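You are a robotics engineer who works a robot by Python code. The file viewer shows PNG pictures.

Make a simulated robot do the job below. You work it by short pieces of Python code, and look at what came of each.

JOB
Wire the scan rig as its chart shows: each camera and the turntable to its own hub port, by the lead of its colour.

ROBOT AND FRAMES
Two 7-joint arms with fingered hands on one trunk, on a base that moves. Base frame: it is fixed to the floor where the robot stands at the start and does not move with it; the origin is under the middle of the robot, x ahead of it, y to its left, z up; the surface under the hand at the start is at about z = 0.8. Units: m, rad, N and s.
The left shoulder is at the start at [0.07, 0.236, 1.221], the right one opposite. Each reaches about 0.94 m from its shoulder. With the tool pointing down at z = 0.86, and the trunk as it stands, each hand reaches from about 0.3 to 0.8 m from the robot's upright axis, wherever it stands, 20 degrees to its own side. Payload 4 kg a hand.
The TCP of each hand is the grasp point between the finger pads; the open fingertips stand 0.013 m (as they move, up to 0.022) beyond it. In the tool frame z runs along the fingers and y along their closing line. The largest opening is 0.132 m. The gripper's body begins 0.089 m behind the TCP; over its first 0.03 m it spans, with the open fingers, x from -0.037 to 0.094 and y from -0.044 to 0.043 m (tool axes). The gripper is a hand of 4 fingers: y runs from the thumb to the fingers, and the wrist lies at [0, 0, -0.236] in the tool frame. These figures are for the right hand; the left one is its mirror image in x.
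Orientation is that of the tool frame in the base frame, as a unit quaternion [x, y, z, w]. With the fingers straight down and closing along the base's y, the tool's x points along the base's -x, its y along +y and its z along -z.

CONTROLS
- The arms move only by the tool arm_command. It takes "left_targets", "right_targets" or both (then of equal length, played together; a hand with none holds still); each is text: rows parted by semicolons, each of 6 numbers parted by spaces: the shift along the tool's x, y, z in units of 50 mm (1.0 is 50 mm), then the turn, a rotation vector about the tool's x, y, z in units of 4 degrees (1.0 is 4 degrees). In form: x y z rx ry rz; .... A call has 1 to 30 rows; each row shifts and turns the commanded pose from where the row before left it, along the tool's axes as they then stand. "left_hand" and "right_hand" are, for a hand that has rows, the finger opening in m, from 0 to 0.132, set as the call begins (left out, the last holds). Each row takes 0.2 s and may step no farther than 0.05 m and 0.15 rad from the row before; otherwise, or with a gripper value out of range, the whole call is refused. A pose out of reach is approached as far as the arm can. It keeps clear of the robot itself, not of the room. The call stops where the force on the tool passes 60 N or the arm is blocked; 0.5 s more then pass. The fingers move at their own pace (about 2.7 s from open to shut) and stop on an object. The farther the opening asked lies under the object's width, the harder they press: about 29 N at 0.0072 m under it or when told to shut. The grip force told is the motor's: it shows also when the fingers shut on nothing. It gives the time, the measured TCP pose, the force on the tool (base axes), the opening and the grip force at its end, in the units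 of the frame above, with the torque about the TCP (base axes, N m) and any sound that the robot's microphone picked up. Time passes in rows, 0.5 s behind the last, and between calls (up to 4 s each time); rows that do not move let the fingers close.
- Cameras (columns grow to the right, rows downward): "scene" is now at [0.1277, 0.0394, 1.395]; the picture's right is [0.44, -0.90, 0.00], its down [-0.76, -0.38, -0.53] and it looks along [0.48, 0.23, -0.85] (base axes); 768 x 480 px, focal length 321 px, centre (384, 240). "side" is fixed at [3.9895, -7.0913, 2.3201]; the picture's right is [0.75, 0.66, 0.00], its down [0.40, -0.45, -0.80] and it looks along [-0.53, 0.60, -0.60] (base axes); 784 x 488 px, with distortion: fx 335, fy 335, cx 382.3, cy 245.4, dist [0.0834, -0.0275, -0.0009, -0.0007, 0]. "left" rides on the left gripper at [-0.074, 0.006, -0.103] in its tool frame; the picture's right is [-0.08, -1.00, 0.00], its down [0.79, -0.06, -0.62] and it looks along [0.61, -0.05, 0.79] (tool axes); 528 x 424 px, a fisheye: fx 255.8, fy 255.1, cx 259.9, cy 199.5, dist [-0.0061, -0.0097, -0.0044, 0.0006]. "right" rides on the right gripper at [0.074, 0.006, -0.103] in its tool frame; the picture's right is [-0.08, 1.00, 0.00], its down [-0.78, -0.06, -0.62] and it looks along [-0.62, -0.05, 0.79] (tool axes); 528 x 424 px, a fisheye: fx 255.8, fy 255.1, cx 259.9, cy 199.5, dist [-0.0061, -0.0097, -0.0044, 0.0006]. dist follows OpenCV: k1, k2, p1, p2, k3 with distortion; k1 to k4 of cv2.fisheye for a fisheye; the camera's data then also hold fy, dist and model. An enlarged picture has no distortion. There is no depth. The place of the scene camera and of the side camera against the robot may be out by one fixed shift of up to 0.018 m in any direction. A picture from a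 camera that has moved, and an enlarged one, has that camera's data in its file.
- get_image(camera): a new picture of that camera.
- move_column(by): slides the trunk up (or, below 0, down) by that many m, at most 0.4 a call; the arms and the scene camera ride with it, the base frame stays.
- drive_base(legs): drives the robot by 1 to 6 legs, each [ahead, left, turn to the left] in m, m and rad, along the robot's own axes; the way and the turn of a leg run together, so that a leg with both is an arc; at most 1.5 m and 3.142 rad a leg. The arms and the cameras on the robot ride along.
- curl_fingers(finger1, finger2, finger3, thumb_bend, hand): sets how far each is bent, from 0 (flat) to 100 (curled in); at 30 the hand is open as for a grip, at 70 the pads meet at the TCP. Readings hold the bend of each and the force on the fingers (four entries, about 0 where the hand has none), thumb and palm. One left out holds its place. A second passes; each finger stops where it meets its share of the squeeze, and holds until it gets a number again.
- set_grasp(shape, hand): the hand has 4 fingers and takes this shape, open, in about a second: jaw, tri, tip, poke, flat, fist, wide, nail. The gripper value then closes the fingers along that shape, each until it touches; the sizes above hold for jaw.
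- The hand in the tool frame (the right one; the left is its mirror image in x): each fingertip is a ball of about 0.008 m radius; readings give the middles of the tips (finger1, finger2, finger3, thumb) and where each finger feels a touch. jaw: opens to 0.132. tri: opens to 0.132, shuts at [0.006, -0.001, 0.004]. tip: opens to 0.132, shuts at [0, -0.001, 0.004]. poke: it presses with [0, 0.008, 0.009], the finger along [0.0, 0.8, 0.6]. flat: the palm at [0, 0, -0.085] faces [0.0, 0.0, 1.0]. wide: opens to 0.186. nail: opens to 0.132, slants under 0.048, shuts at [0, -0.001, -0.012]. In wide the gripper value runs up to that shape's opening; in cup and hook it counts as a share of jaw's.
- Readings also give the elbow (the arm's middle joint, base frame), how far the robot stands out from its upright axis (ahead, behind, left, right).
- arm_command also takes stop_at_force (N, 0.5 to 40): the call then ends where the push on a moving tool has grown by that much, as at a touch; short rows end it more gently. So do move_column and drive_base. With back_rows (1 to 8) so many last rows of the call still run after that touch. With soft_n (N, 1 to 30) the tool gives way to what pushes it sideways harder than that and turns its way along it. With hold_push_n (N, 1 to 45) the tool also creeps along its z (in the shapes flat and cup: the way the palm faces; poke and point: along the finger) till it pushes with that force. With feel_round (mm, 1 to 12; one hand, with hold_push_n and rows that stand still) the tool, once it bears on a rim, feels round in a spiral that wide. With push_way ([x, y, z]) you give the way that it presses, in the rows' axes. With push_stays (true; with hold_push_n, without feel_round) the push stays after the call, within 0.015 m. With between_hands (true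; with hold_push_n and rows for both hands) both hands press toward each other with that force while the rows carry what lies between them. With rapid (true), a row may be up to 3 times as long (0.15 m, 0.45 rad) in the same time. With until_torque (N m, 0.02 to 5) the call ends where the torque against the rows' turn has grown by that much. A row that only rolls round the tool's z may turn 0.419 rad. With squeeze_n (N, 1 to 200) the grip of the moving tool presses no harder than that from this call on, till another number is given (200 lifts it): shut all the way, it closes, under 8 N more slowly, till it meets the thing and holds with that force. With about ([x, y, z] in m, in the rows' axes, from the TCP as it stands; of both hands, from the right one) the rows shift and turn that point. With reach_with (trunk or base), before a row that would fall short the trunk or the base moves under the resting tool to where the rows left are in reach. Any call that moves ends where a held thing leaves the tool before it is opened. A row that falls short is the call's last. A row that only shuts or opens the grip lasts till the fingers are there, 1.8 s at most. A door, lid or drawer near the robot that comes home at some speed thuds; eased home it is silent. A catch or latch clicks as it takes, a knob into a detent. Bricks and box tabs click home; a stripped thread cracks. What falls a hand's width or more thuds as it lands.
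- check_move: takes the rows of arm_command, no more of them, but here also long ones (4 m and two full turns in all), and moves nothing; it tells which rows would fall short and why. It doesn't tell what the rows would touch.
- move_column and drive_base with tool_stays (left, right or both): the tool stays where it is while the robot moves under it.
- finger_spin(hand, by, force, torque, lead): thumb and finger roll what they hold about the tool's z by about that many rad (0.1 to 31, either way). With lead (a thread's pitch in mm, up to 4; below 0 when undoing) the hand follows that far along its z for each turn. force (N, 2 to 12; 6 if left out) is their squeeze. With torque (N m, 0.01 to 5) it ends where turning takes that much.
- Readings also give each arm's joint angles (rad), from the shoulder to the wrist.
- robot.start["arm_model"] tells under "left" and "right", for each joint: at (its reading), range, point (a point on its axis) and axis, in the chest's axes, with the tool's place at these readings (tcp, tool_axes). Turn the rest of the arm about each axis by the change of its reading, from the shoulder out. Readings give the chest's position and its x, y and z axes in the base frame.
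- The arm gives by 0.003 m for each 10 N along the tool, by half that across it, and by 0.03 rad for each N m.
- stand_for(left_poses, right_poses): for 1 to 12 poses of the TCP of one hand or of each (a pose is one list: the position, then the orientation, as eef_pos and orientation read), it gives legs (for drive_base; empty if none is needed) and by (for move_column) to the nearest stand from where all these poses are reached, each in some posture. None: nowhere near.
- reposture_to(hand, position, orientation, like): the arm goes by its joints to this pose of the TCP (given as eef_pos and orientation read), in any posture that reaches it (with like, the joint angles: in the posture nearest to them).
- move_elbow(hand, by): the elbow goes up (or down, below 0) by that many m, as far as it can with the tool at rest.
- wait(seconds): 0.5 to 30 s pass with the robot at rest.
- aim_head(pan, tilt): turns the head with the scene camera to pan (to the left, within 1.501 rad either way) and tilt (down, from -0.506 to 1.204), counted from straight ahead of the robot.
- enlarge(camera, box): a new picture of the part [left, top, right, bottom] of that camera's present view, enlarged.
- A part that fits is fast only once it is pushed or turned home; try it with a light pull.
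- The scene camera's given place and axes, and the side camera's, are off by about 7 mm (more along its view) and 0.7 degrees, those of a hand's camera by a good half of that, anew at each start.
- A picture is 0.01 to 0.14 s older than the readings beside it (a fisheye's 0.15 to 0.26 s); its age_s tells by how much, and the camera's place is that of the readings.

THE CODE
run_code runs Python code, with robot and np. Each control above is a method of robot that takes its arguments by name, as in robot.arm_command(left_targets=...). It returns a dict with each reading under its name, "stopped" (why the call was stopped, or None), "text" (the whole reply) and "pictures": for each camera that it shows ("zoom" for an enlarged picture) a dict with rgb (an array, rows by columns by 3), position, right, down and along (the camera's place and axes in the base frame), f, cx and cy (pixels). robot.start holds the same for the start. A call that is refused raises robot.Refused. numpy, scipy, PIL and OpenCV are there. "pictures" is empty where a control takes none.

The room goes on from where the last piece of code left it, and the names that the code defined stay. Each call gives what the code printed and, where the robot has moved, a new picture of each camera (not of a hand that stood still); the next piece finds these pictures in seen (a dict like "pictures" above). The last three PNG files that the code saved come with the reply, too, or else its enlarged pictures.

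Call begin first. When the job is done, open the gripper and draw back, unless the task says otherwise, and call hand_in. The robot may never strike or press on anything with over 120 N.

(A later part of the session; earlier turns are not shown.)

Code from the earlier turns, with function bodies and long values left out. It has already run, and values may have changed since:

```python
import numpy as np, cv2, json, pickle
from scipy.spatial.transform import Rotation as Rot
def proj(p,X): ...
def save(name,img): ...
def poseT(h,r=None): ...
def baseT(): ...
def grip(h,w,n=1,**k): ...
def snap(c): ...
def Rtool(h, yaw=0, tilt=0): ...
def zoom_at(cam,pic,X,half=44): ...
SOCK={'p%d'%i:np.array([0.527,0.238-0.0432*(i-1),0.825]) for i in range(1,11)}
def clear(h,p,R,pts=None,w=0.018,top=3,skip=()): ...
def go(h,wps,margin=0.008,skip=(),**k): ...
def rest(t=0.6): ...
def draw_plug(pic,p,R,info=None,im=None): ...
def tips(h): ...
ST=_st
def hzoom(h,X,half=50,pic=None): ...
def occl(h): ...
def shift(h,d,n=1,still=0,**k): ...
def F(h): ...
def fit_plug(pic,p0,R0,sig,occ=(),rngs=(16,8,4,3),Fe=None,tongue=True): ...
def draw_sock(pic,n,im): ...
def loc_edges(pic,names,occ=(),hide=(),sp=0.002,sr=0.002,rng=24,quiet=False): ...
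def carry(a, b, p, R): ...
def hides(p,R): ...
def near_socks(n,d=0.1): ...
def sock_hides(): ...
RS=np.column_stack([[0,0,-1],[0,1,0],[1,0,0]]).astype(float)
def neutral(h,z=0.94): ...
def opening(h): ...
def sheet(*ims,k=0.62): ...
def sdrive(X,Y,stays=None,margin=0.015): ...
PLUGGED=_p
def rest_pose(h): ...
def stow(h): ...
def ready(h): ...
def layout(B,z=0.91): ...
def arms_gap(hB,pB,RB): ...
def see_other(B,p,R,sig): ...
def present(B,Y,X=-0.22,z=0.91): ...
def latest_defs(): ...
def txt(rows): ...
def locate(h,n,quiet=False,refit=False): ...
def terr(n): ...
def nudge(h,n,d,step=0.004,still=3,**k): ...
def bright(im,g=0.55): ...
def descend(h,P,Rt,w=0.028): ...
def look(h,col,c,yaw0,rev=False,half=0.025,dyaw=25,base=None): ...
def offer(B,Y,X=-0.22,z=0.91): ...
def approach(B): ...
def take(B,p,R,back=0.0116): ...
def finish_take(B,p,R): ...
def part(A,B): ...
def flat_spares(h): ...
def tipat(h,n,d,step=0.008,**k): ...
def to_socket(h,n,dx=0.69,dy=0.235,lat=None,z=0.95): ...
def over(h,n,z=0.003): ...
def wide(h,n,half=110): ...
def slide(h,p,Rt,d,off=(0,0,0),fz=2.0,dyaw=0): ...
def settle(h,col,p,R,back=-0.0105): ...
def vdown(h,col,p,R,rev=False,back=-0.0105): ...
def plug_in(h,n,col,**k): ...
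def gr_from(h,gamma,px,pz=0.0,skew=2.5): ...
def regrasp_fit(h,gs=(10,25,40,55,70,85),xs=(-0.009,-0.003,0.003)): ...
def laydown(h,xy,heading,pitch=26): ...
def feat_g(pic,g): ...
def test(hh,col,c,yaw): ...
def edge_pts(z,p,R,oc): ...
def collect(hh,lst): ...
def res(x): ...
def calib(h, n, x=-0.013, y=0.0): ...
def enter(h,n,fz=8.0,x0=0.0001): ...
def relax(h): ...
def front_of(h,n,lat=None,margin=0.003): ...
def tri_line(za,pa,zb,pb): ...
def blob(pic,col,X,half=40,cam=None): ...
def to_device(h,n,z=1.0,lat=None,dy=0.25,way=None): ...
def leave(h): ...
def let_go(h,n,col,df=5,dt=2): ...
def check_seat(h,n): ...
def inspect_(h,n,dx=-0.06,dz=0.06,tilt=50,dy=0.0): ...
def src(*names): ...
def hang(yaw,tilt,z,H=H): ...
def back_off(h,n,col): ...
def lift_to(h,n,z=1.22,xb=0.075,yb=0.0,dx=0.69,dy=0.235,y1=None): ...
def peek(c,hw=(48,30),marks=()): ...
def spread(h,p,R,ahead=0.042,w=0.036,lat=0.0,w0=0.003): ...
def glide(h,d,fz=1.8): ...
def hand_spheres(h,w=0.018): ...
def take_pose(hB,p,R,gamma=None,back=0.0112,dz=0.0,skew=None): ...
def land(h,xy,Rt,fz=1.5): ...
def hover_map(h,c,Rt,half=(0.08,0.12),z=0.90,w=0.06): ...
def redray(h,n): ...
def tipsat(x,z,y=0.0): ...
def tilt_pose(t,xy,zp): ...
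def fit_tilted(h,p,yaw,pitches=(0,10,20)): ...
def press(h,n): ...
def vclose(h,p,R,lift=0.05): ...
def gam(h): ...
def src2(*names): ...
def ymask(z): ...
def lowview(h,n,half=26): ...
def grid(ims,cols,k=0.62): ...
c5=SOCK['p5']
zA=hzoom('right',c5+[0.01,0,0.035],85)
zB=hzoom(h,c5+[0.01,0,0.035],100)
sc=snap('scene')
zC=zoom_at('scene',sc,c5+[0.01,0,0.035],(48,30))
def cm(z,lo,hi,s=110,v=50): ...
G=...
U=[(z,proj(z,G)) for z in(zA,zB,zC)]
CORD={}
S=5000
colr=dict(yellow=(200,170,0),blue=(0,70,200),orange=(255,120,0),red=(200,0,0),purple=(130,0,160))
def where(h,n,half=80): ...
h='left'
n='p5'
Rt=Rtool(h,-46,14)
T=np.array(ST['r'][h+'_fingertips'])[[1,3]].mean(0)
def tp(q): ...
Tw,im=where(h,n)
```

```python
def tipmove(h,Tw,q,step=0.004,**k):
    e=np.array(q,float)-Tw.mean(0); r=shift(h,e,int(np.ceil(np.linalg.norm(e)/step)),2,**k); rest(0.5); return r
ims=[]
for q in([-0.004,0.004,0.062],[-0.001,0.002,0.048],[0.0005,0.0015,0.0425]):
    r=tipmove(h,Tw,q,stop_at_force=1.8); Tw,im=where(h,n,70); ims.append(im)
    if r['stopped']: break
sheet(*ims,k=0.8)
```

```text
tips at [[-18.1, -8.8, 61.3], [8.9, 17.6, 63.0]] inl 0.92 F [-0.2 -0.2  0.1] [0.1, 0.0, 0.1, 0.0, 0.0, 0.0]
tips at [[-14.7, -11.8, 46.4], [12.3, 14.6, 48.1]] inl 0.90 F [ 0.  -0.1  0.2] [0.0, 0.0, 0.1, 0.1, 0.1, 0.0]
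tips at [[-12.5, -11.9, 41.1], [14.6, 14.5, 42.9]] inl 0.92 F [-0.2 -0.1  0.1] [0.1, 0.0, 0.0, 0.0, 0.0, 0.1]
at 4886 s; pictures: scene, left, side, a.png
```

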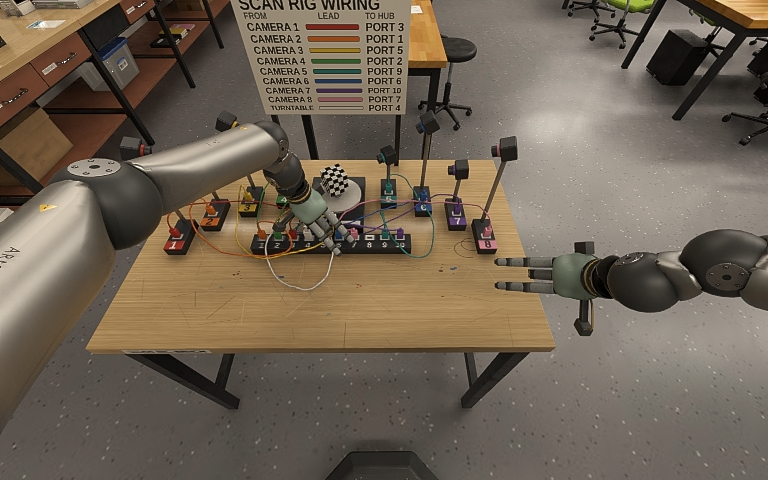

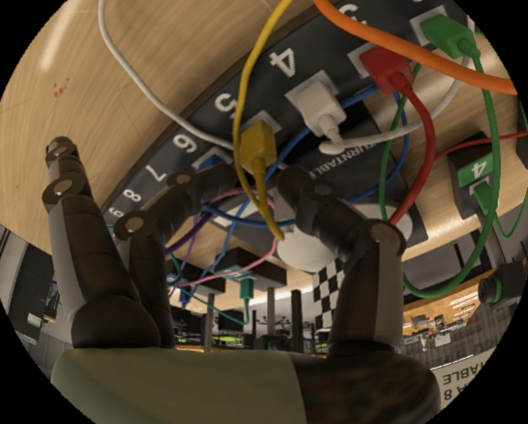

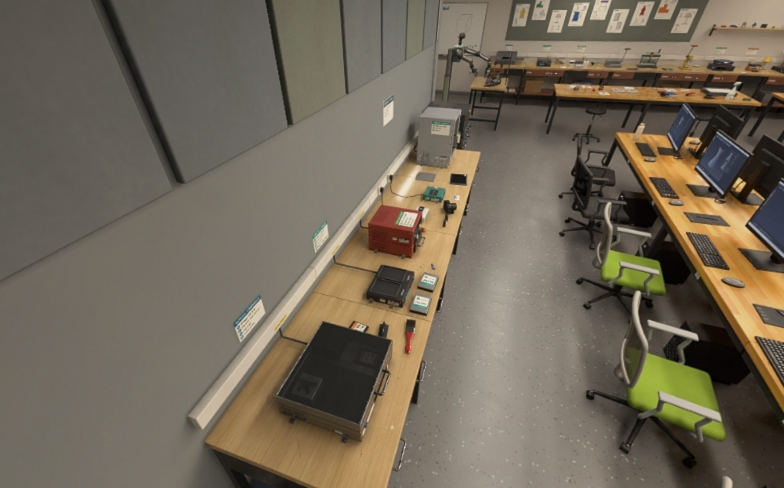

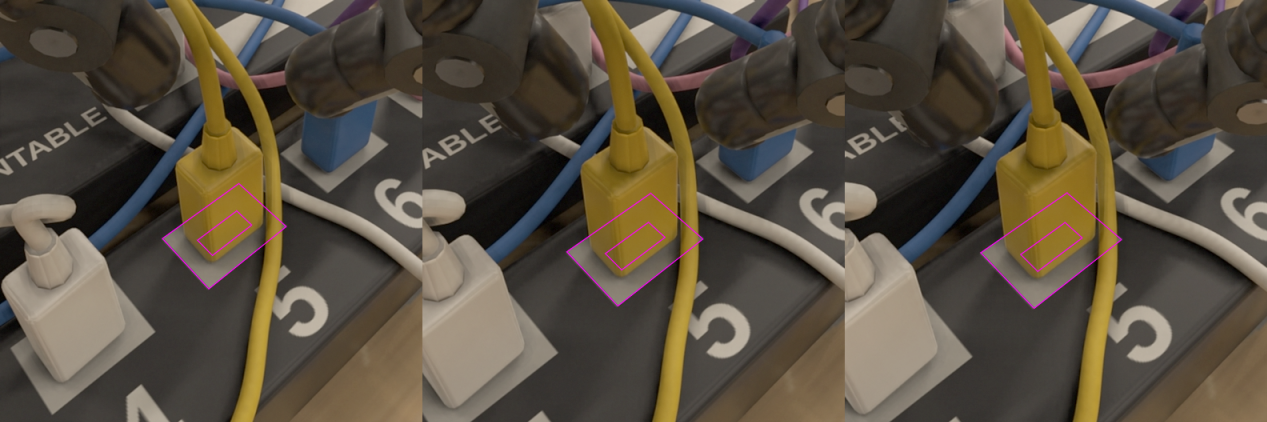

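```python
grip(h,0.009,5); rest(0.5); Tw,im0=where(h,n,70); print(opening(h))
if np.abs(Tw.mean(0)[:2]-[0.0005,0.002]).max()>0.0008: tipmove(h,Tw,[0.0005,0.002,0.0415],stop_at_force=2.5); Tw,im0=where(h,n,70)
def pressdown(h,fmax=11):
    f0=F(h)[2]
    for i in range(16):
        shift(h,[0,0,-0.0008],1,2); f=F(h); ff=ST['r'][h+'_finger forces']; print(f.round(1),ff[1],ff[4],'%.4f'%opening(h),'%.4f'%poseT(h)[0][2])
        if f[2]>fmax or np.linalg.norm(f[:2])>4 or opening(h)>0.0135: break
pressdown(h); rest(0.5); Tw,im1=where(h,n,70); sheet(im0,im1)
```

```text
tips at [[-7.9, -7.9, 42.7], [10.6, 10.1, 43.1]] inl 0.84 F [0.3 0.2 0. ] [0.0, 0.0, 0.0, 0.1, 0.1, 0.1]
0.0093
tips at [[-9.1, -7.7, 41.2], [9.4, 10.2, 41.6]] inl 0.88 F [0.1 0.1 0.1] [0.0, 0.0, 0.1, 0.1, 0.1, 0.1]
[ 0.2  0.4 -0. ] 0.1 0.2 0.0093 0.8749
[0.4 0.6 0.2] 0.2 0.3 0.0093 0.8734
[-0.2 -0.4  1.8] 1.9 0.3 0.0093 0.8730
[-0.3 -0.6  2.5] 2.3 0.4 0.0093 0.8728
[-0.5 -0.8  3.6] 3.1 0.3 0.0088 0.8730
[-0.9 -0.9  4.6] 5.0 0.2 0.0088 0.8728
[-0.6 -0.9  6. ] 4.8 0.2 0.0089 0.8732
[-1.3 -0.7  6.2] 5.7 0.4 0.0101 0.8715
[-1.3 -1.2  7.2] 7.2 0.4 0.0092 0.8725
[-1.  -1.4  6.8] 6.2 0.3 0.0097 0.8698
[-2.5 -3.   9.5] 9.0 0.3 0.0097 0.8698
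[-2.2 -1.9  9.7] 8.7 1.9 0.0095 0.8693
[-1.4 -2.5 11.4] 10.4 1.7 0.0095 0.8695
tips at [[-9.4, -8.3, 37.2], [9.1, 10.9, 38.5]] inl 0.82 F [-2.2 -3.  11. ] [0.0, 10.8, 0.1, 0.0, 0.8, 0.1]
at 4901 s; pictures: scene, left, side, a.png
```

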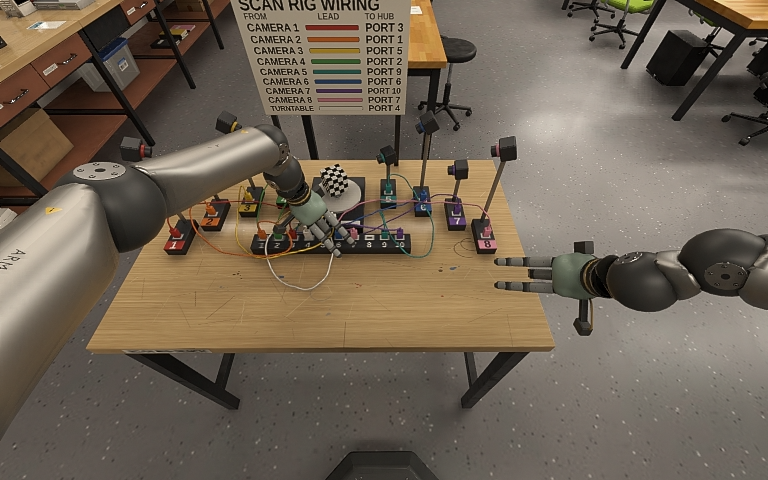

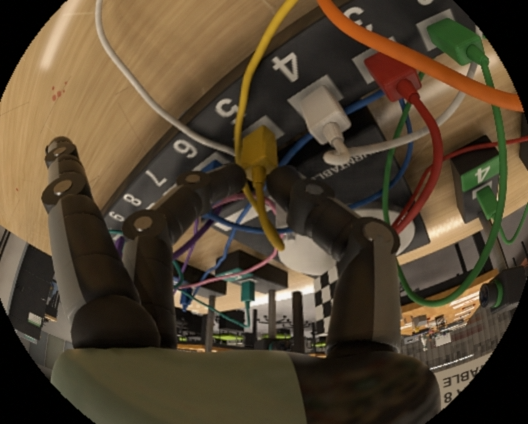

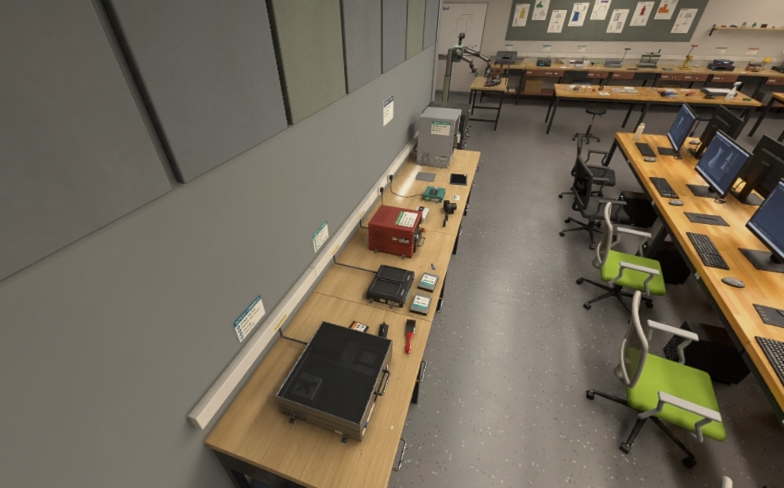

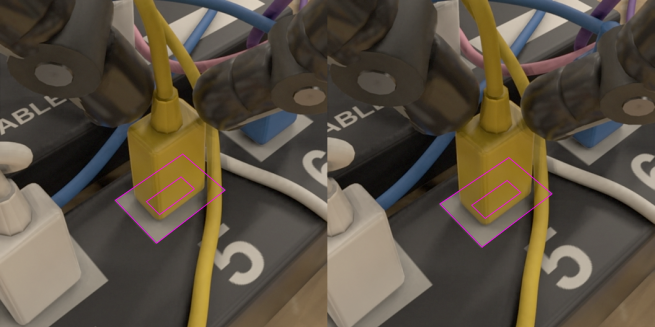

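```python
def even(h,n_=6,ty=0.5):
    for i in range(n_):
        f=F(h); e=np.array([f[0],f[1]-ty])
        if np.abs(e).max()<0.7: break
        c=np.clip(e*0.00025,-0.0006,0.0006); shift(h,[c[0],c[1],np.clip((f[2]-11)*0.0003,-0.0006,0.0006)],1,3); ff=ST['r'][h+'_finger forces']; print(F(h).round(1),ff[1],ff[4],'%.4f'%opening(h))
def unload(h):
    for i in range(12):
        if F(h)[2]<0.8: break
        shift(h,[0,0,0.0012],1,2)
    shift(h,[0,0,0.002],1,2); print('unloaded',F(h).round(1),ST['r'][h+'_finger forces'])
def seatfit(h,n,half=50):
    col_=PLUGGED.pop(n)
    try:
        p=SOCK[n]+[0,0,0.015]; zo=hzoom(h,p-[0,0,0.004],half); oc=occl(h)
        zl=loc_edges(zo,near_socks(n),oc,hides(p,RS)+sock_hides(),quiet=True); oc=[(carry(zo,zl,c_,RS)[0],r_) for c_,r_ in oc]
        p2,R2,info=fit_plug(zl,p,RS,[0.002,0.0007,0.0007,0.02,0.04,0.05],oc,tongue=False,rngs=(12,6,3))
        print(n,'off mm',((p2-p)*1000).round(2),'tilt',np.degrees(Rot.from_matrix(R2@RS.T).as_rotvec()).round(1),'inl %.2f %.2f'%(info['inl'],ST['inl']))
        return np.ascontiguousarray(draw_sock(zl,n,draw_plug(zl,p2,R2,im=bright(zl['rgb'],0.7)))[::-1,::-1])
    finally: PLUGGED[n]=col_
even(h); unload(h); grip(h,0.019,5); shift(h,[-0.002,0.002,0.008],2,2,stop_at_force=1.8); rest(0.6)
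sheet(seatfit(h,'p5',60),seatfit(h,'p4',60))
```

```text
[-1.6 -2.4 11.4] 8.5 3.8 0.0098
[-0.2 -1.8  9.5] 8.9 2.3 0.0119
[-1.2 -1.4 11.2] 8.6 3.6 0.0101
[-0.6 -1.  11. ] 6.5 3.9 0.0097
[ 0.2 -0.8 10.1] 5.8 4.9 0.0088
[-0.9 -0.  11.6] 7.4 4.7 0.0103
unloaded [ 0.4 -0.   0.2] [0.0, 0.1, 0.0, 0.0, 0.6, 0.0]
p5 off mm [-0.54  0.92  1.34] tilt [-0.5  0.9 -0.3] inl 0.90 0.90
p4 off mm [-0.96  1.84  2.64] tilt [-4.3 -0.5  1.7] inl 0.98 0.93
at 4917 s; pictures: scene, left, side, a.png
```

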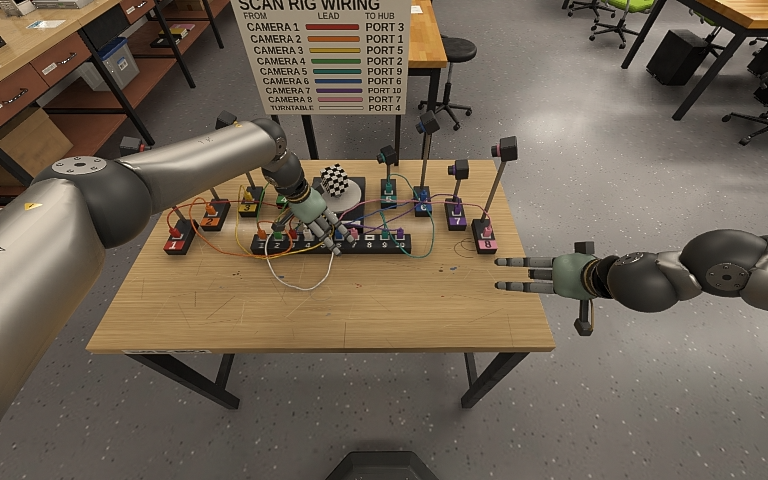

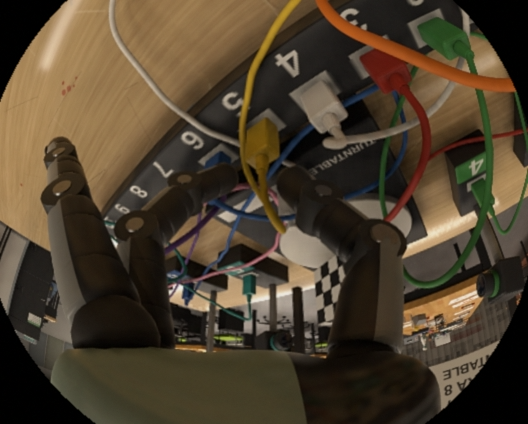

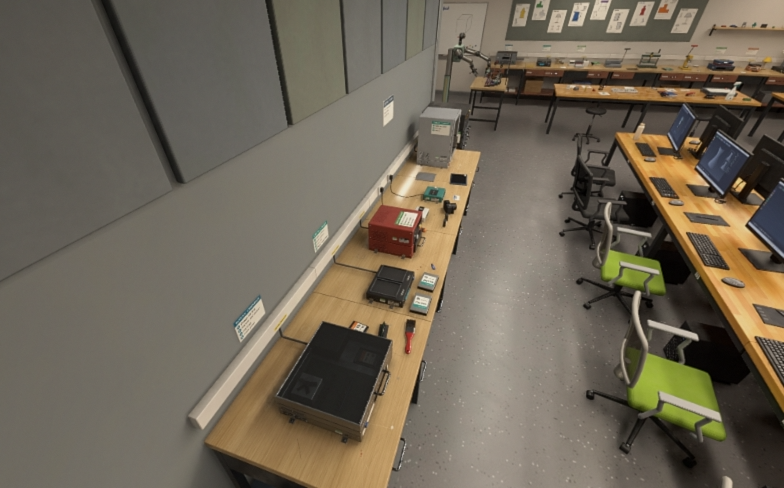

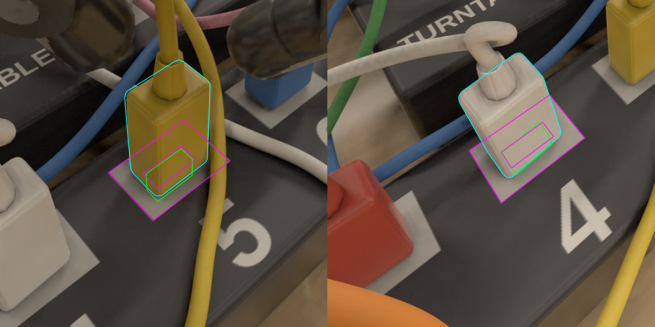

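```python
shift(h,[-0.004,0.003,0.02],4,1,stop_at_force=1.5); shift(h,[-0.006,0.004,0.035],5,1,stop_at_force=1.5); print(F(h).round(1))
n='p4'; Rt=Rtool(h,-50,16); T=np.array(ST['r'][h+'_fingertips'])[[1,3]].mean(0)
go(h,[(tp([-0.008,0.006,0.10]),Rt),(tp([-0.005,0.004,0.08]),Rt)],step=0.008,stop_at_force=1.5,margin=0.004); rest(0.6)
Tw,im0=where(h,n); r=tipmove(h,Tw,[-0.002,0.002,0.06],stop_at_force=1.5); Tw,im1=where(h,n); sheet(im0,im1)
```

```text
[ 0.4  0.1 -0.3]
tips at [[-19.4, -6.2, 78.2], [8.4, 18.1, 78.4]] inl 0.82 F [ 0.   0.  -0.4] [0.0, 0.0, 0.0, 0.0, 0.0, 0.1]
tips at [[-15.2, -10.7, 60.7], [12.6, 13.6, 61.0]] inl 0.79 F [ 0.1 -0.1 -0. ] [0.1, 0.0, 0.0, 0.0, 0.1, 0.1]
at 4926 s; pictures: scene, left, side, a.png
```

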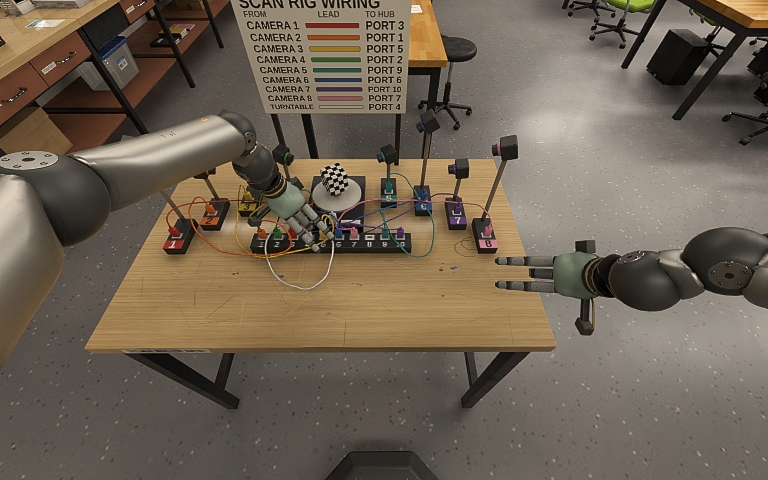

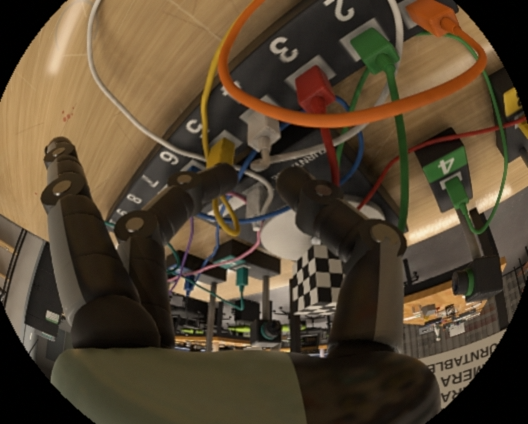

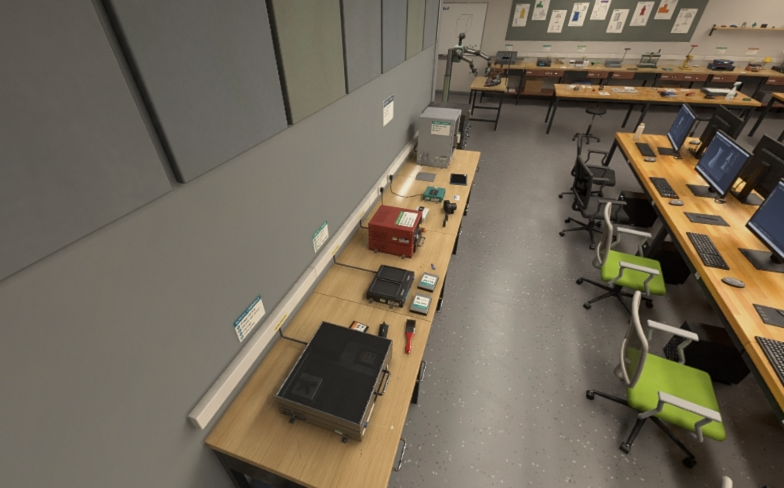

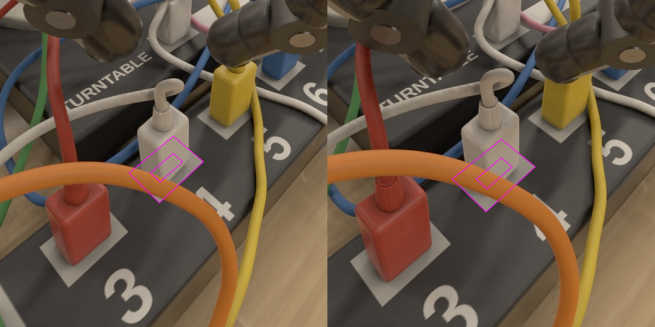

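```python
r=tipmove(h,Tw,[-0.001,0.0025,0.047],stop_at_force=1.8); grip(h,0.0095,5); rest(0.5); Tw,im0=where(h,n,70)
r=tipmove(h,Tw,[0.0,0.0018,0.0415],step=0.002,stop_at_force=2.5); Tw,im1=where(h,n,70); sheet(im0,im1)
```

```text
tips at [[-10.6, -5.1, 46.2], [6.9, 10.1, 47.9]] inl 0.81 F [ 0.5 -0.7  0.4] [0.0, 0.0, 0.0, 0.1, 0.0, 0.1]
  > stopped in row 5 (left hand): the held thing left the tool
tips at [[-10.2, -6.5, 40.6], [11.3, 12.3, 42.3]] inl 0.78 F [-0.4 -0.1  0.5] [0.1, 0.1, 0.0, 0.1, 0.0, 0.1]
at 4932 s; pictures: scene, left, side, a.png
```

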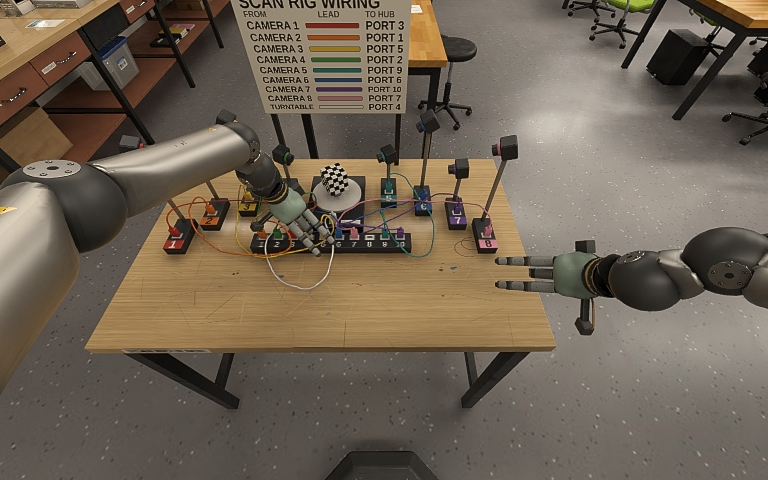

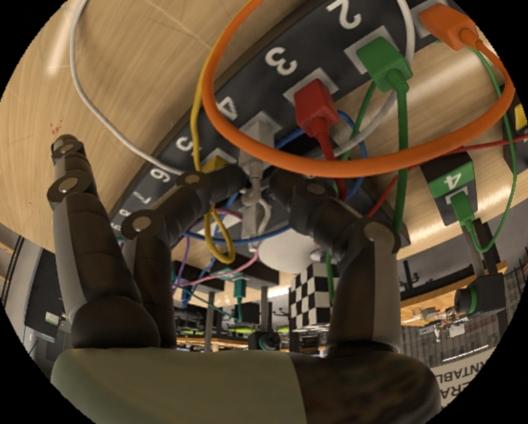

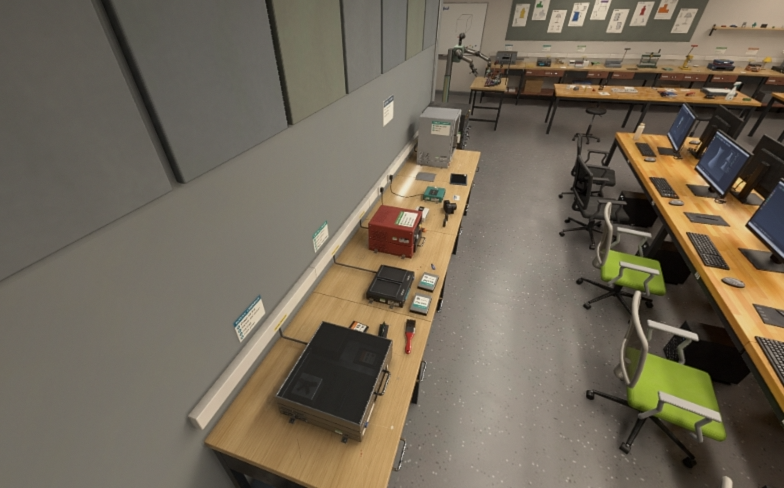

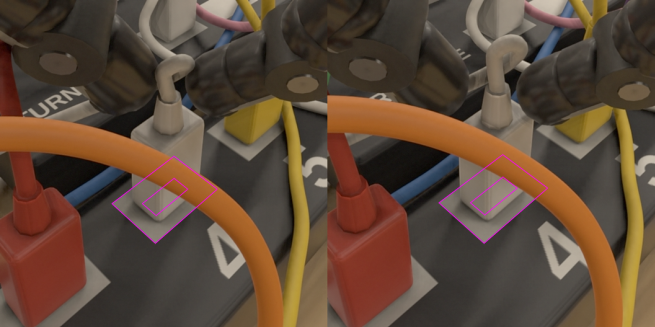

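```python
for i in range(4):
    rest(0.5); print(ST['r'][h+'_bend'],'%.4f'%opening(h),ST['r'][h+'_finger forces'],F(h).round(1),(tips(h)[[0,2]]-SOCK[n]).round(3).tolist())
Tw,im1=where(h,n,70); save('a',im1)
```

```text
[5.0, 67.0, 2.0, 67.0] 0.0111 [0.1, 0.0, 0.0, 0.0, 0.0, 0.0] [0.1 0.4 0.5] [[-0.091, -0.043, 0.048], [-0.067, -0.079, 0.066]]
[5.0, 67.0, 2.0, 67.0] 0.0111 [0.0, 0.0, 0.1, 0.0, 0.1, 0.0] [ 0.1 -0.   0.4] [[-0.091, -0.043, 0.048], [-0.067, -0.079, 0.066]]
[5.0, 67.0, 2.0, 67.0] 0.0102 [0.1, 0.0, 0.1, 0.0, 0.0, 0.0] [ 0.2  0.3 -0.2] [[-0.091, -0.043, 0.048], [-0.067, -0.079, 0.066]]
[3.0, 67.0, 2.0, 67.0] 0.0102 [0.0, 0.0, 0.0, 0.0, 0.1, 0.0] [-0.1  0.1  0.4] [[-0.093, -0.045, 0.05], [-0.067, -0.079, 0.066]]
tips at [[-10.0, -6.4, 40.6], [10.5, 10.7, 41.4]] inl 0.80 F [-0.1  0.1  0.4] [0.0, 0.0, 0.0, 0.0, 0.1, 0.0]
at 4934 s; pictures: scene, side, a.png
```

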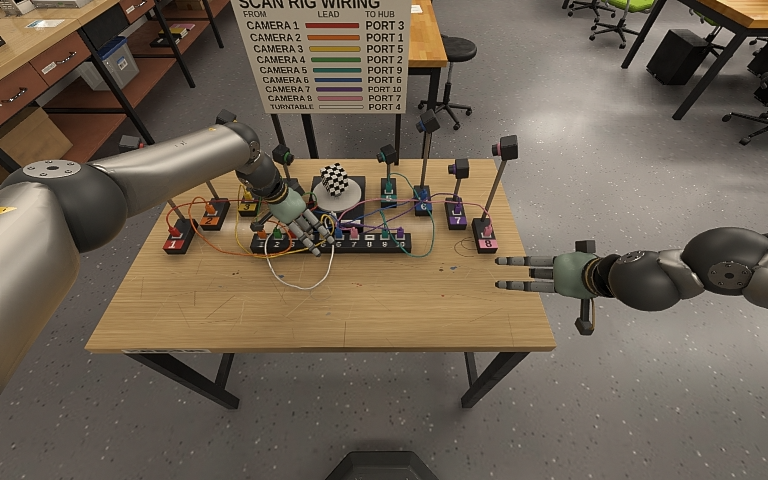

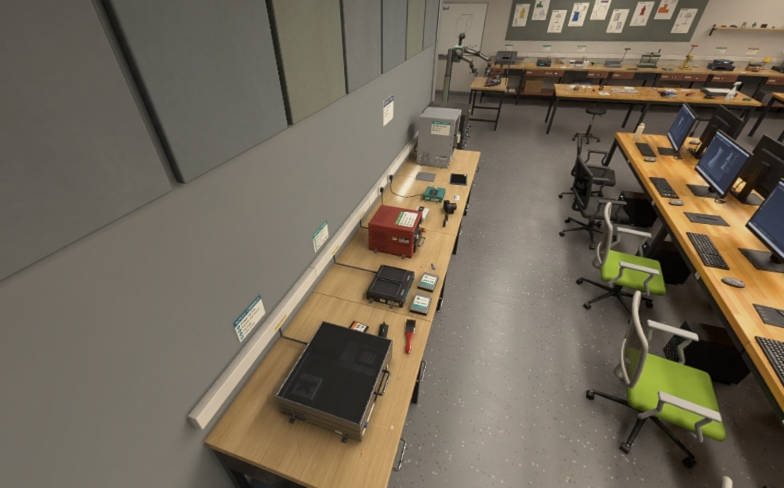

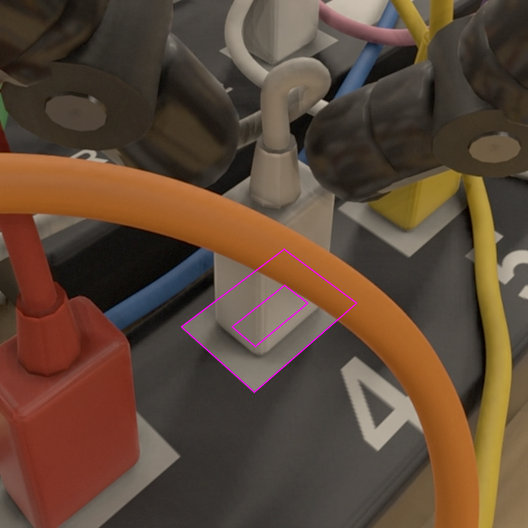

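```python
shift(h,[0.0002,-0.0012,0],1,2)
for i in range(18):
    f=F(h); c=np.clip(np.array([f[0],f[1]-0.05*f[2]])*0.0002,-0.0004,0.0004)*(f[2]>1.5)
    shift(h,[c[0],c[1],-0.0008],1,2); f=F(h); ff=ST['r'][h+'_finger forces']; print(f.round(1),ff[1],ff[4],'%.4f'%opening(h),'%.4f'%poseT(h)[0][2])
    if f[2]>10.5 or np.linalg.norm(f[:2])>4 or opening(h)>0.0145: break
even(h); rest(0.5); Tw,im0=where(h,n,70); unload(h); grip(h,0.019,5); shift(h,[-0.002,0.002,0.010],2,2,stop_at_force=1.8); rest(0.6)
sheet(im0,seatfit(h,'p4',60))
```

```text
[ 0.  -0.1  0.3] 0.0 0.1 0.0119 0.8737
[-0.2  0.4  0.8] 0.0 0.0 0.0101 0.8737
[-0.1  0.1  0.6] 0.0 0.1 0.0101 0.8731
[0.2 0.1 1.2] 0.0 0.0 0.0101 0.8721
[-0.3  0.1  1. ] 1.6 0.2 0.0089 0.8711
[-0.2 -0.2  2.2] 0.3 0.3 0.0125 0.8706
[-0.7 -0.4  2.8] 1.9 0.7 0.0113 0.8712
[-1.1 -0.4  4. ] 2.5 2.1 0.0112 0.8708
[-1.3  0.7  5.8] 4.0 1.8 0.0119 0.8703
[-1.4  0.3  6.4] 4.2 2.4 0.0095 0.8701
[-0.7  0.4  8.1] 4.2 3.6 0.0113 0.8703
[-1.1  0.2  7.4] 5.2 2.6 0.0123 0.8698
[-1.2  0.3  8.5] 4.5 3.6 0.0119 0.8699
[-1.5 -0.1  9.7] 5.2 4.2 0.0103 0.8697
[-0.7  0.4 11.3] 5.3 5.2 0.0103 0.8695
tips at [[-10.3, -8.8, 34.4], [10.0, 8.8, 36.0]] inl 0.78 F [-1.5  0.6 11.4] [0.0, 5.3, 0.0, 0.0, 4.8, 0.0]
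unloaded [-0.3  0.   0.6] [0.0, 0.1, 0.0, 0.1, 0.0, 0.1]
p4 off mm [-0.57  0.52  1.14] tilt [-0.1 -0.1  0.9] inl 0.88 0.86
at 4958 s; pictures: scene, left, side, a.png
```

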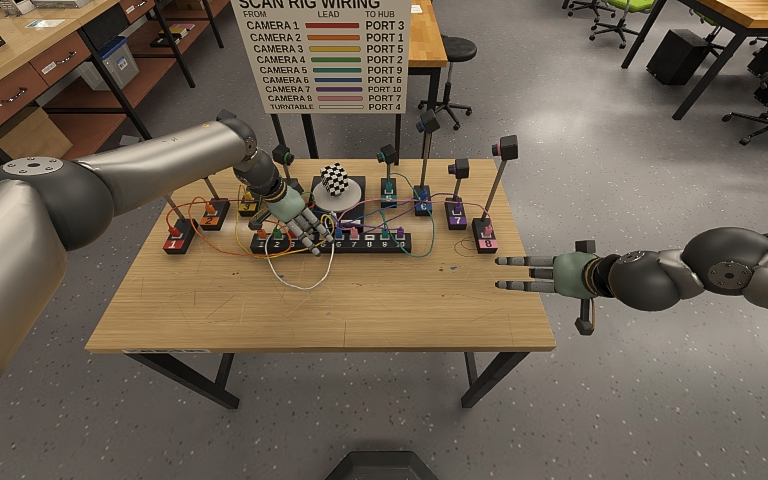

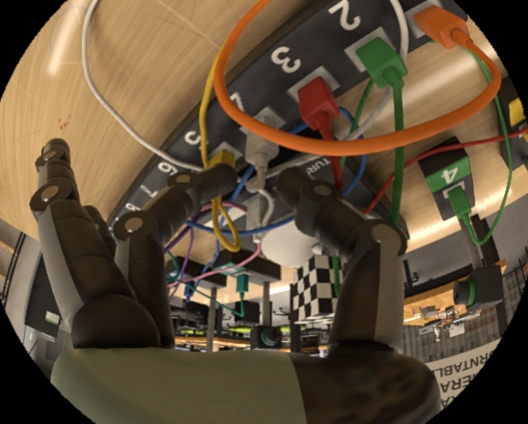

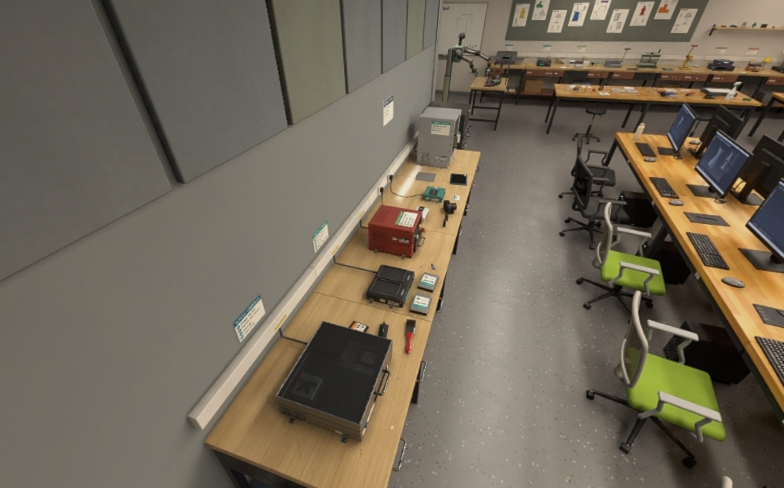

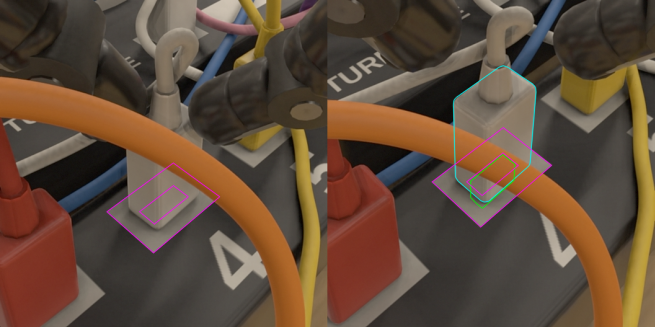

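```python
shift(h,[-0.003,0.001,0.025],5,1,stop_at_force=1.5); shift(h,[-0.008,0.002,0.05],7,1,stop_at_force=1.5); print(F(h).round(1))
go(h,[(np.r_[0.40,0.15,1.0],Rtool(h,-20,30))],stop_at_force=1.8); stow(h)
h='right'; Rt=Rtool(h,0,52); sdrive(-0.25,0.28); V={}
for ns,Y in[(('p1','p2','p3'),0.18),(('p4','p5'),0.075),(('p6','p7'),-0.01),(('p9','p10'),-0.135)]:
    if Y<0.05 and baseT()[1]>0.2: sdrive(-0.25,0.16,stays=h)
    go(h,[(np.r_[0.42,Y,0.905],Rt)],step=0.02,stop_at_force=1.8); rest(0.6)
    for n in ns: V[n]=lowview(h,n,32); seatfit(h,n,45)
save('a',grid([V[k] for k in('p1','p2','p3','p4','p5','p6','p7','p9','p10')],3,0.8))
```

```text
[ 0.   0.  -0.6]
p1 off mm [-0.21  0.07  0.17] tilt [-0.2  0.2 -1. ] inl 0.98 0.72
p2 off mm [-0.06 -0.21  0.31] tilt [ 1.1 -0.  -0. ] inl 1.00 0.79
p3 off mm [-0.13  0.03  0.2 ] tilt [-0.1 -0.9  0.3] inl 0.96 0.81
p4 off mm [-0.63 -0.18 -1.72] tilt [-0.2  0.1 -1.4] inl 0.84 1.00
p5 off mm [-0.27  0.26  0.25] tilt [ 0.2 -0.5  1.8] inl 0.81 0.68
p6 off mm [-0.58  0.53  0.59] tilt [-1.5  0.2 -1.7] inl 0.86 0.75
p7 off mm [-1.04  0.02  0.39] tilt [ 0.2 -0.6  2.5] inl 0.96 1.00
p9 off mm [-0.2  -0.25  0.25] tilt [-0.1  0.  -0.6] inl 0.94 0.90
p10 off mm [ 0.29 -0.26  0.3 ] tilt [-0.3 -0.4 -0.8] inl 0.92 0.84
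at 5004 s; pictures: scene, right, left, side, a.png
```

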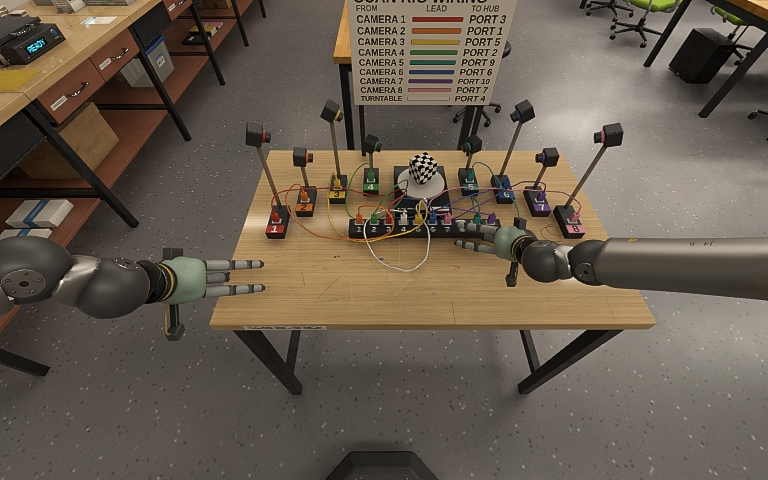

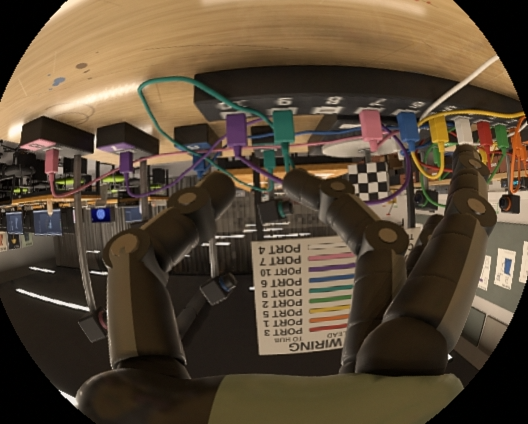

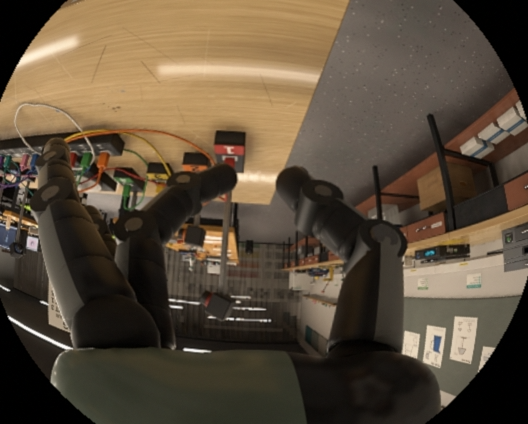

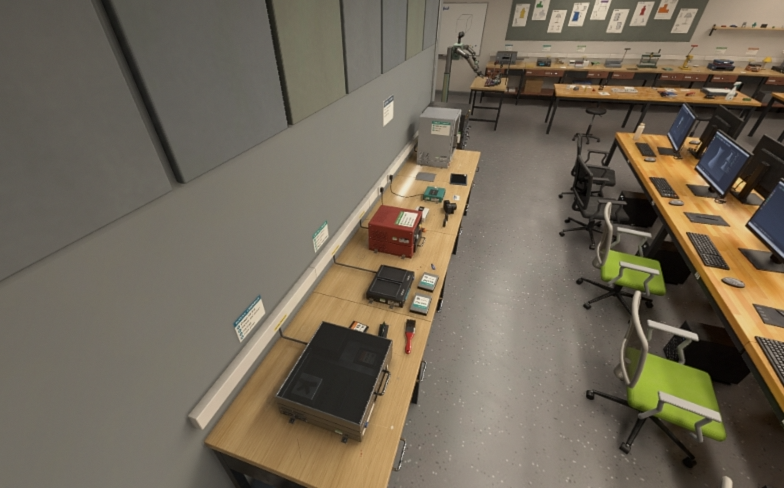

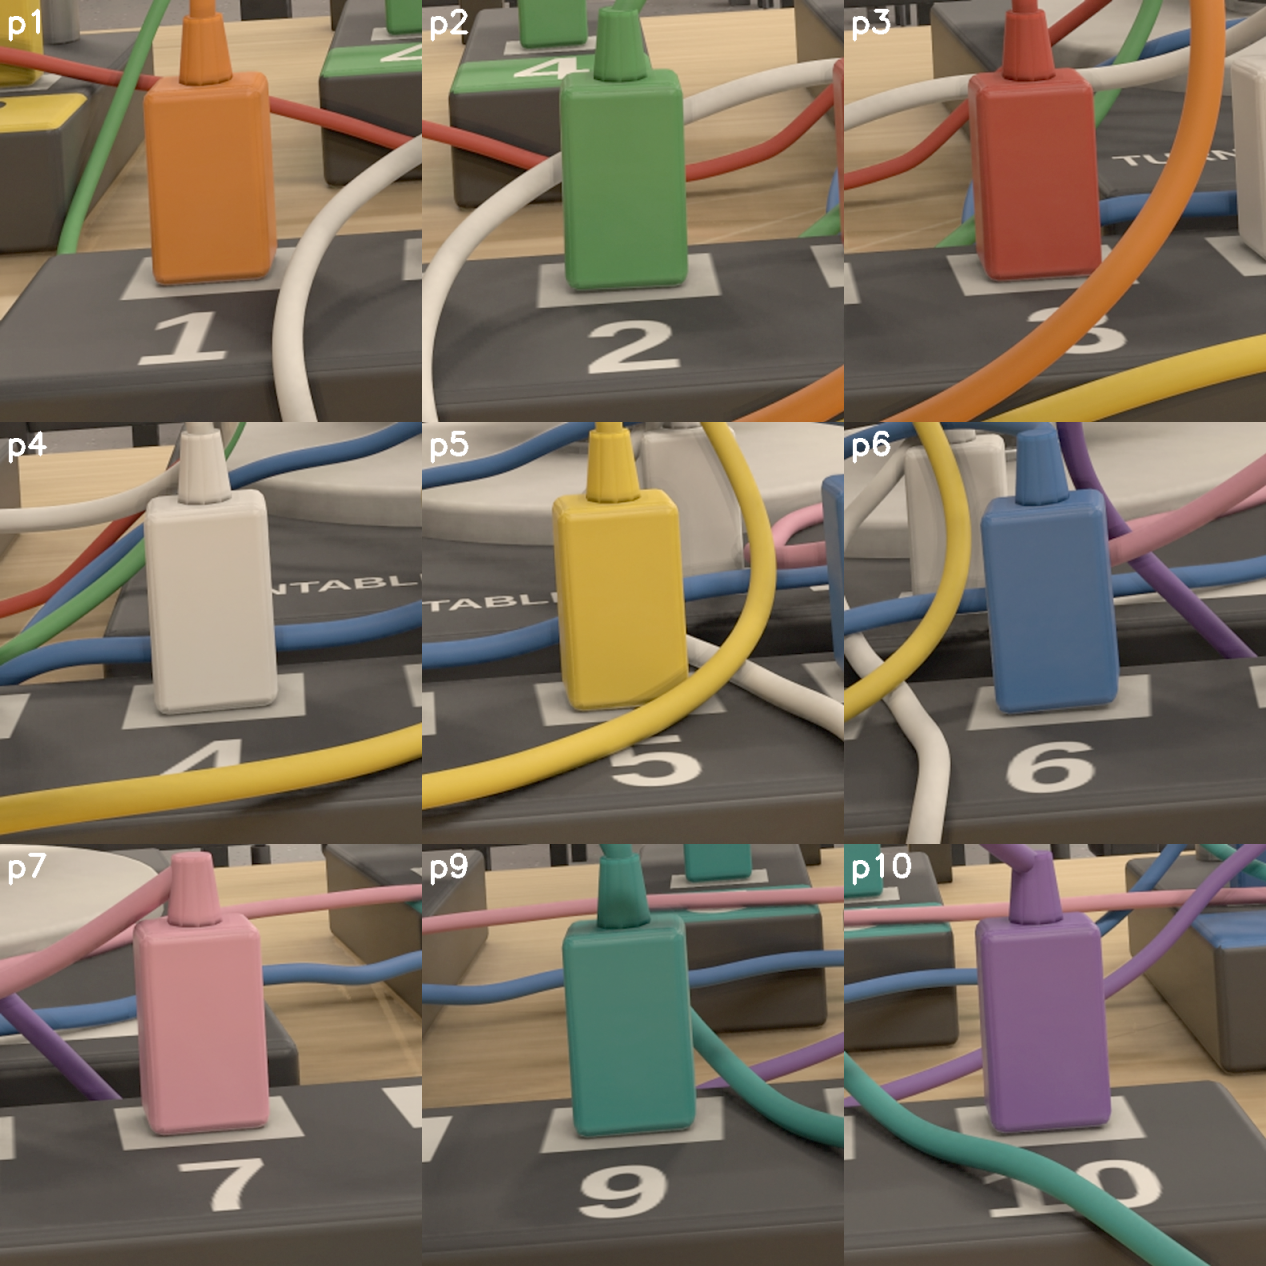

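```python
h='right'; Rt=Rtool(h,0,48); ims=[]
go(h,[(np.r_[0.42,-0.135,0.96],Rt),(np.r_[0.44,0.02,0.985],Rt)],step=0.02,stop_at_force=1.8); rest(0.6); ims.append(seatfit(h,'tt',34))
sdrive(-0.22,-0.02,stays=h)
for n,X,Y,z in[('c5',0.46,-0.17,0.975),('c6',0.46,-0.26,0.96)]:
    go(h,[(np.r_[X,Y,z],Rt)],step=0.02,stop_at_force=1.8); rest(0.6); ims.append(seatfit(h,n,32))
stow(h); sdrive(-0.22,0.08); h='left'; Rt=Rtool(h,0,48)
for n,X,Y,z in[('c3',0.43,0.31,0.95),('c4',0.43,0.27,0.975)]:
    go(h,[(np.r_[X,Y,z],Rt)],step=0.02,stop_at_force=1.8); rest(0.6); ims.append(seatfit(h,n,32))
stow(h); save('a',grid(ims,3,0.8))
```

```text
tt off mm [-0.51 -0.1   0.78] tilt [ 0.6 -0.3  0.3] inl 0.69 0.82
c5 off mm [0.1  0.03 0.02] tilt [-0.4 -0.7 -1.1] inl 1.00 1.00
c6 off mm [0.1  0.1  2.06] tilt [0.1 0.1 0. ] inl 0.65 0.43
c3 off mm [-0.19 -0.05  0.06] tilt [-0.5 -0.1  0.3] inl 0.98 0.84
c4 off mm [-0.18  0.11  0.26] tilt [-0.4 -0.4  1.7] inl 1.00 1.00
at 5049 s; pictures: scene, right, left, side, a.png
```

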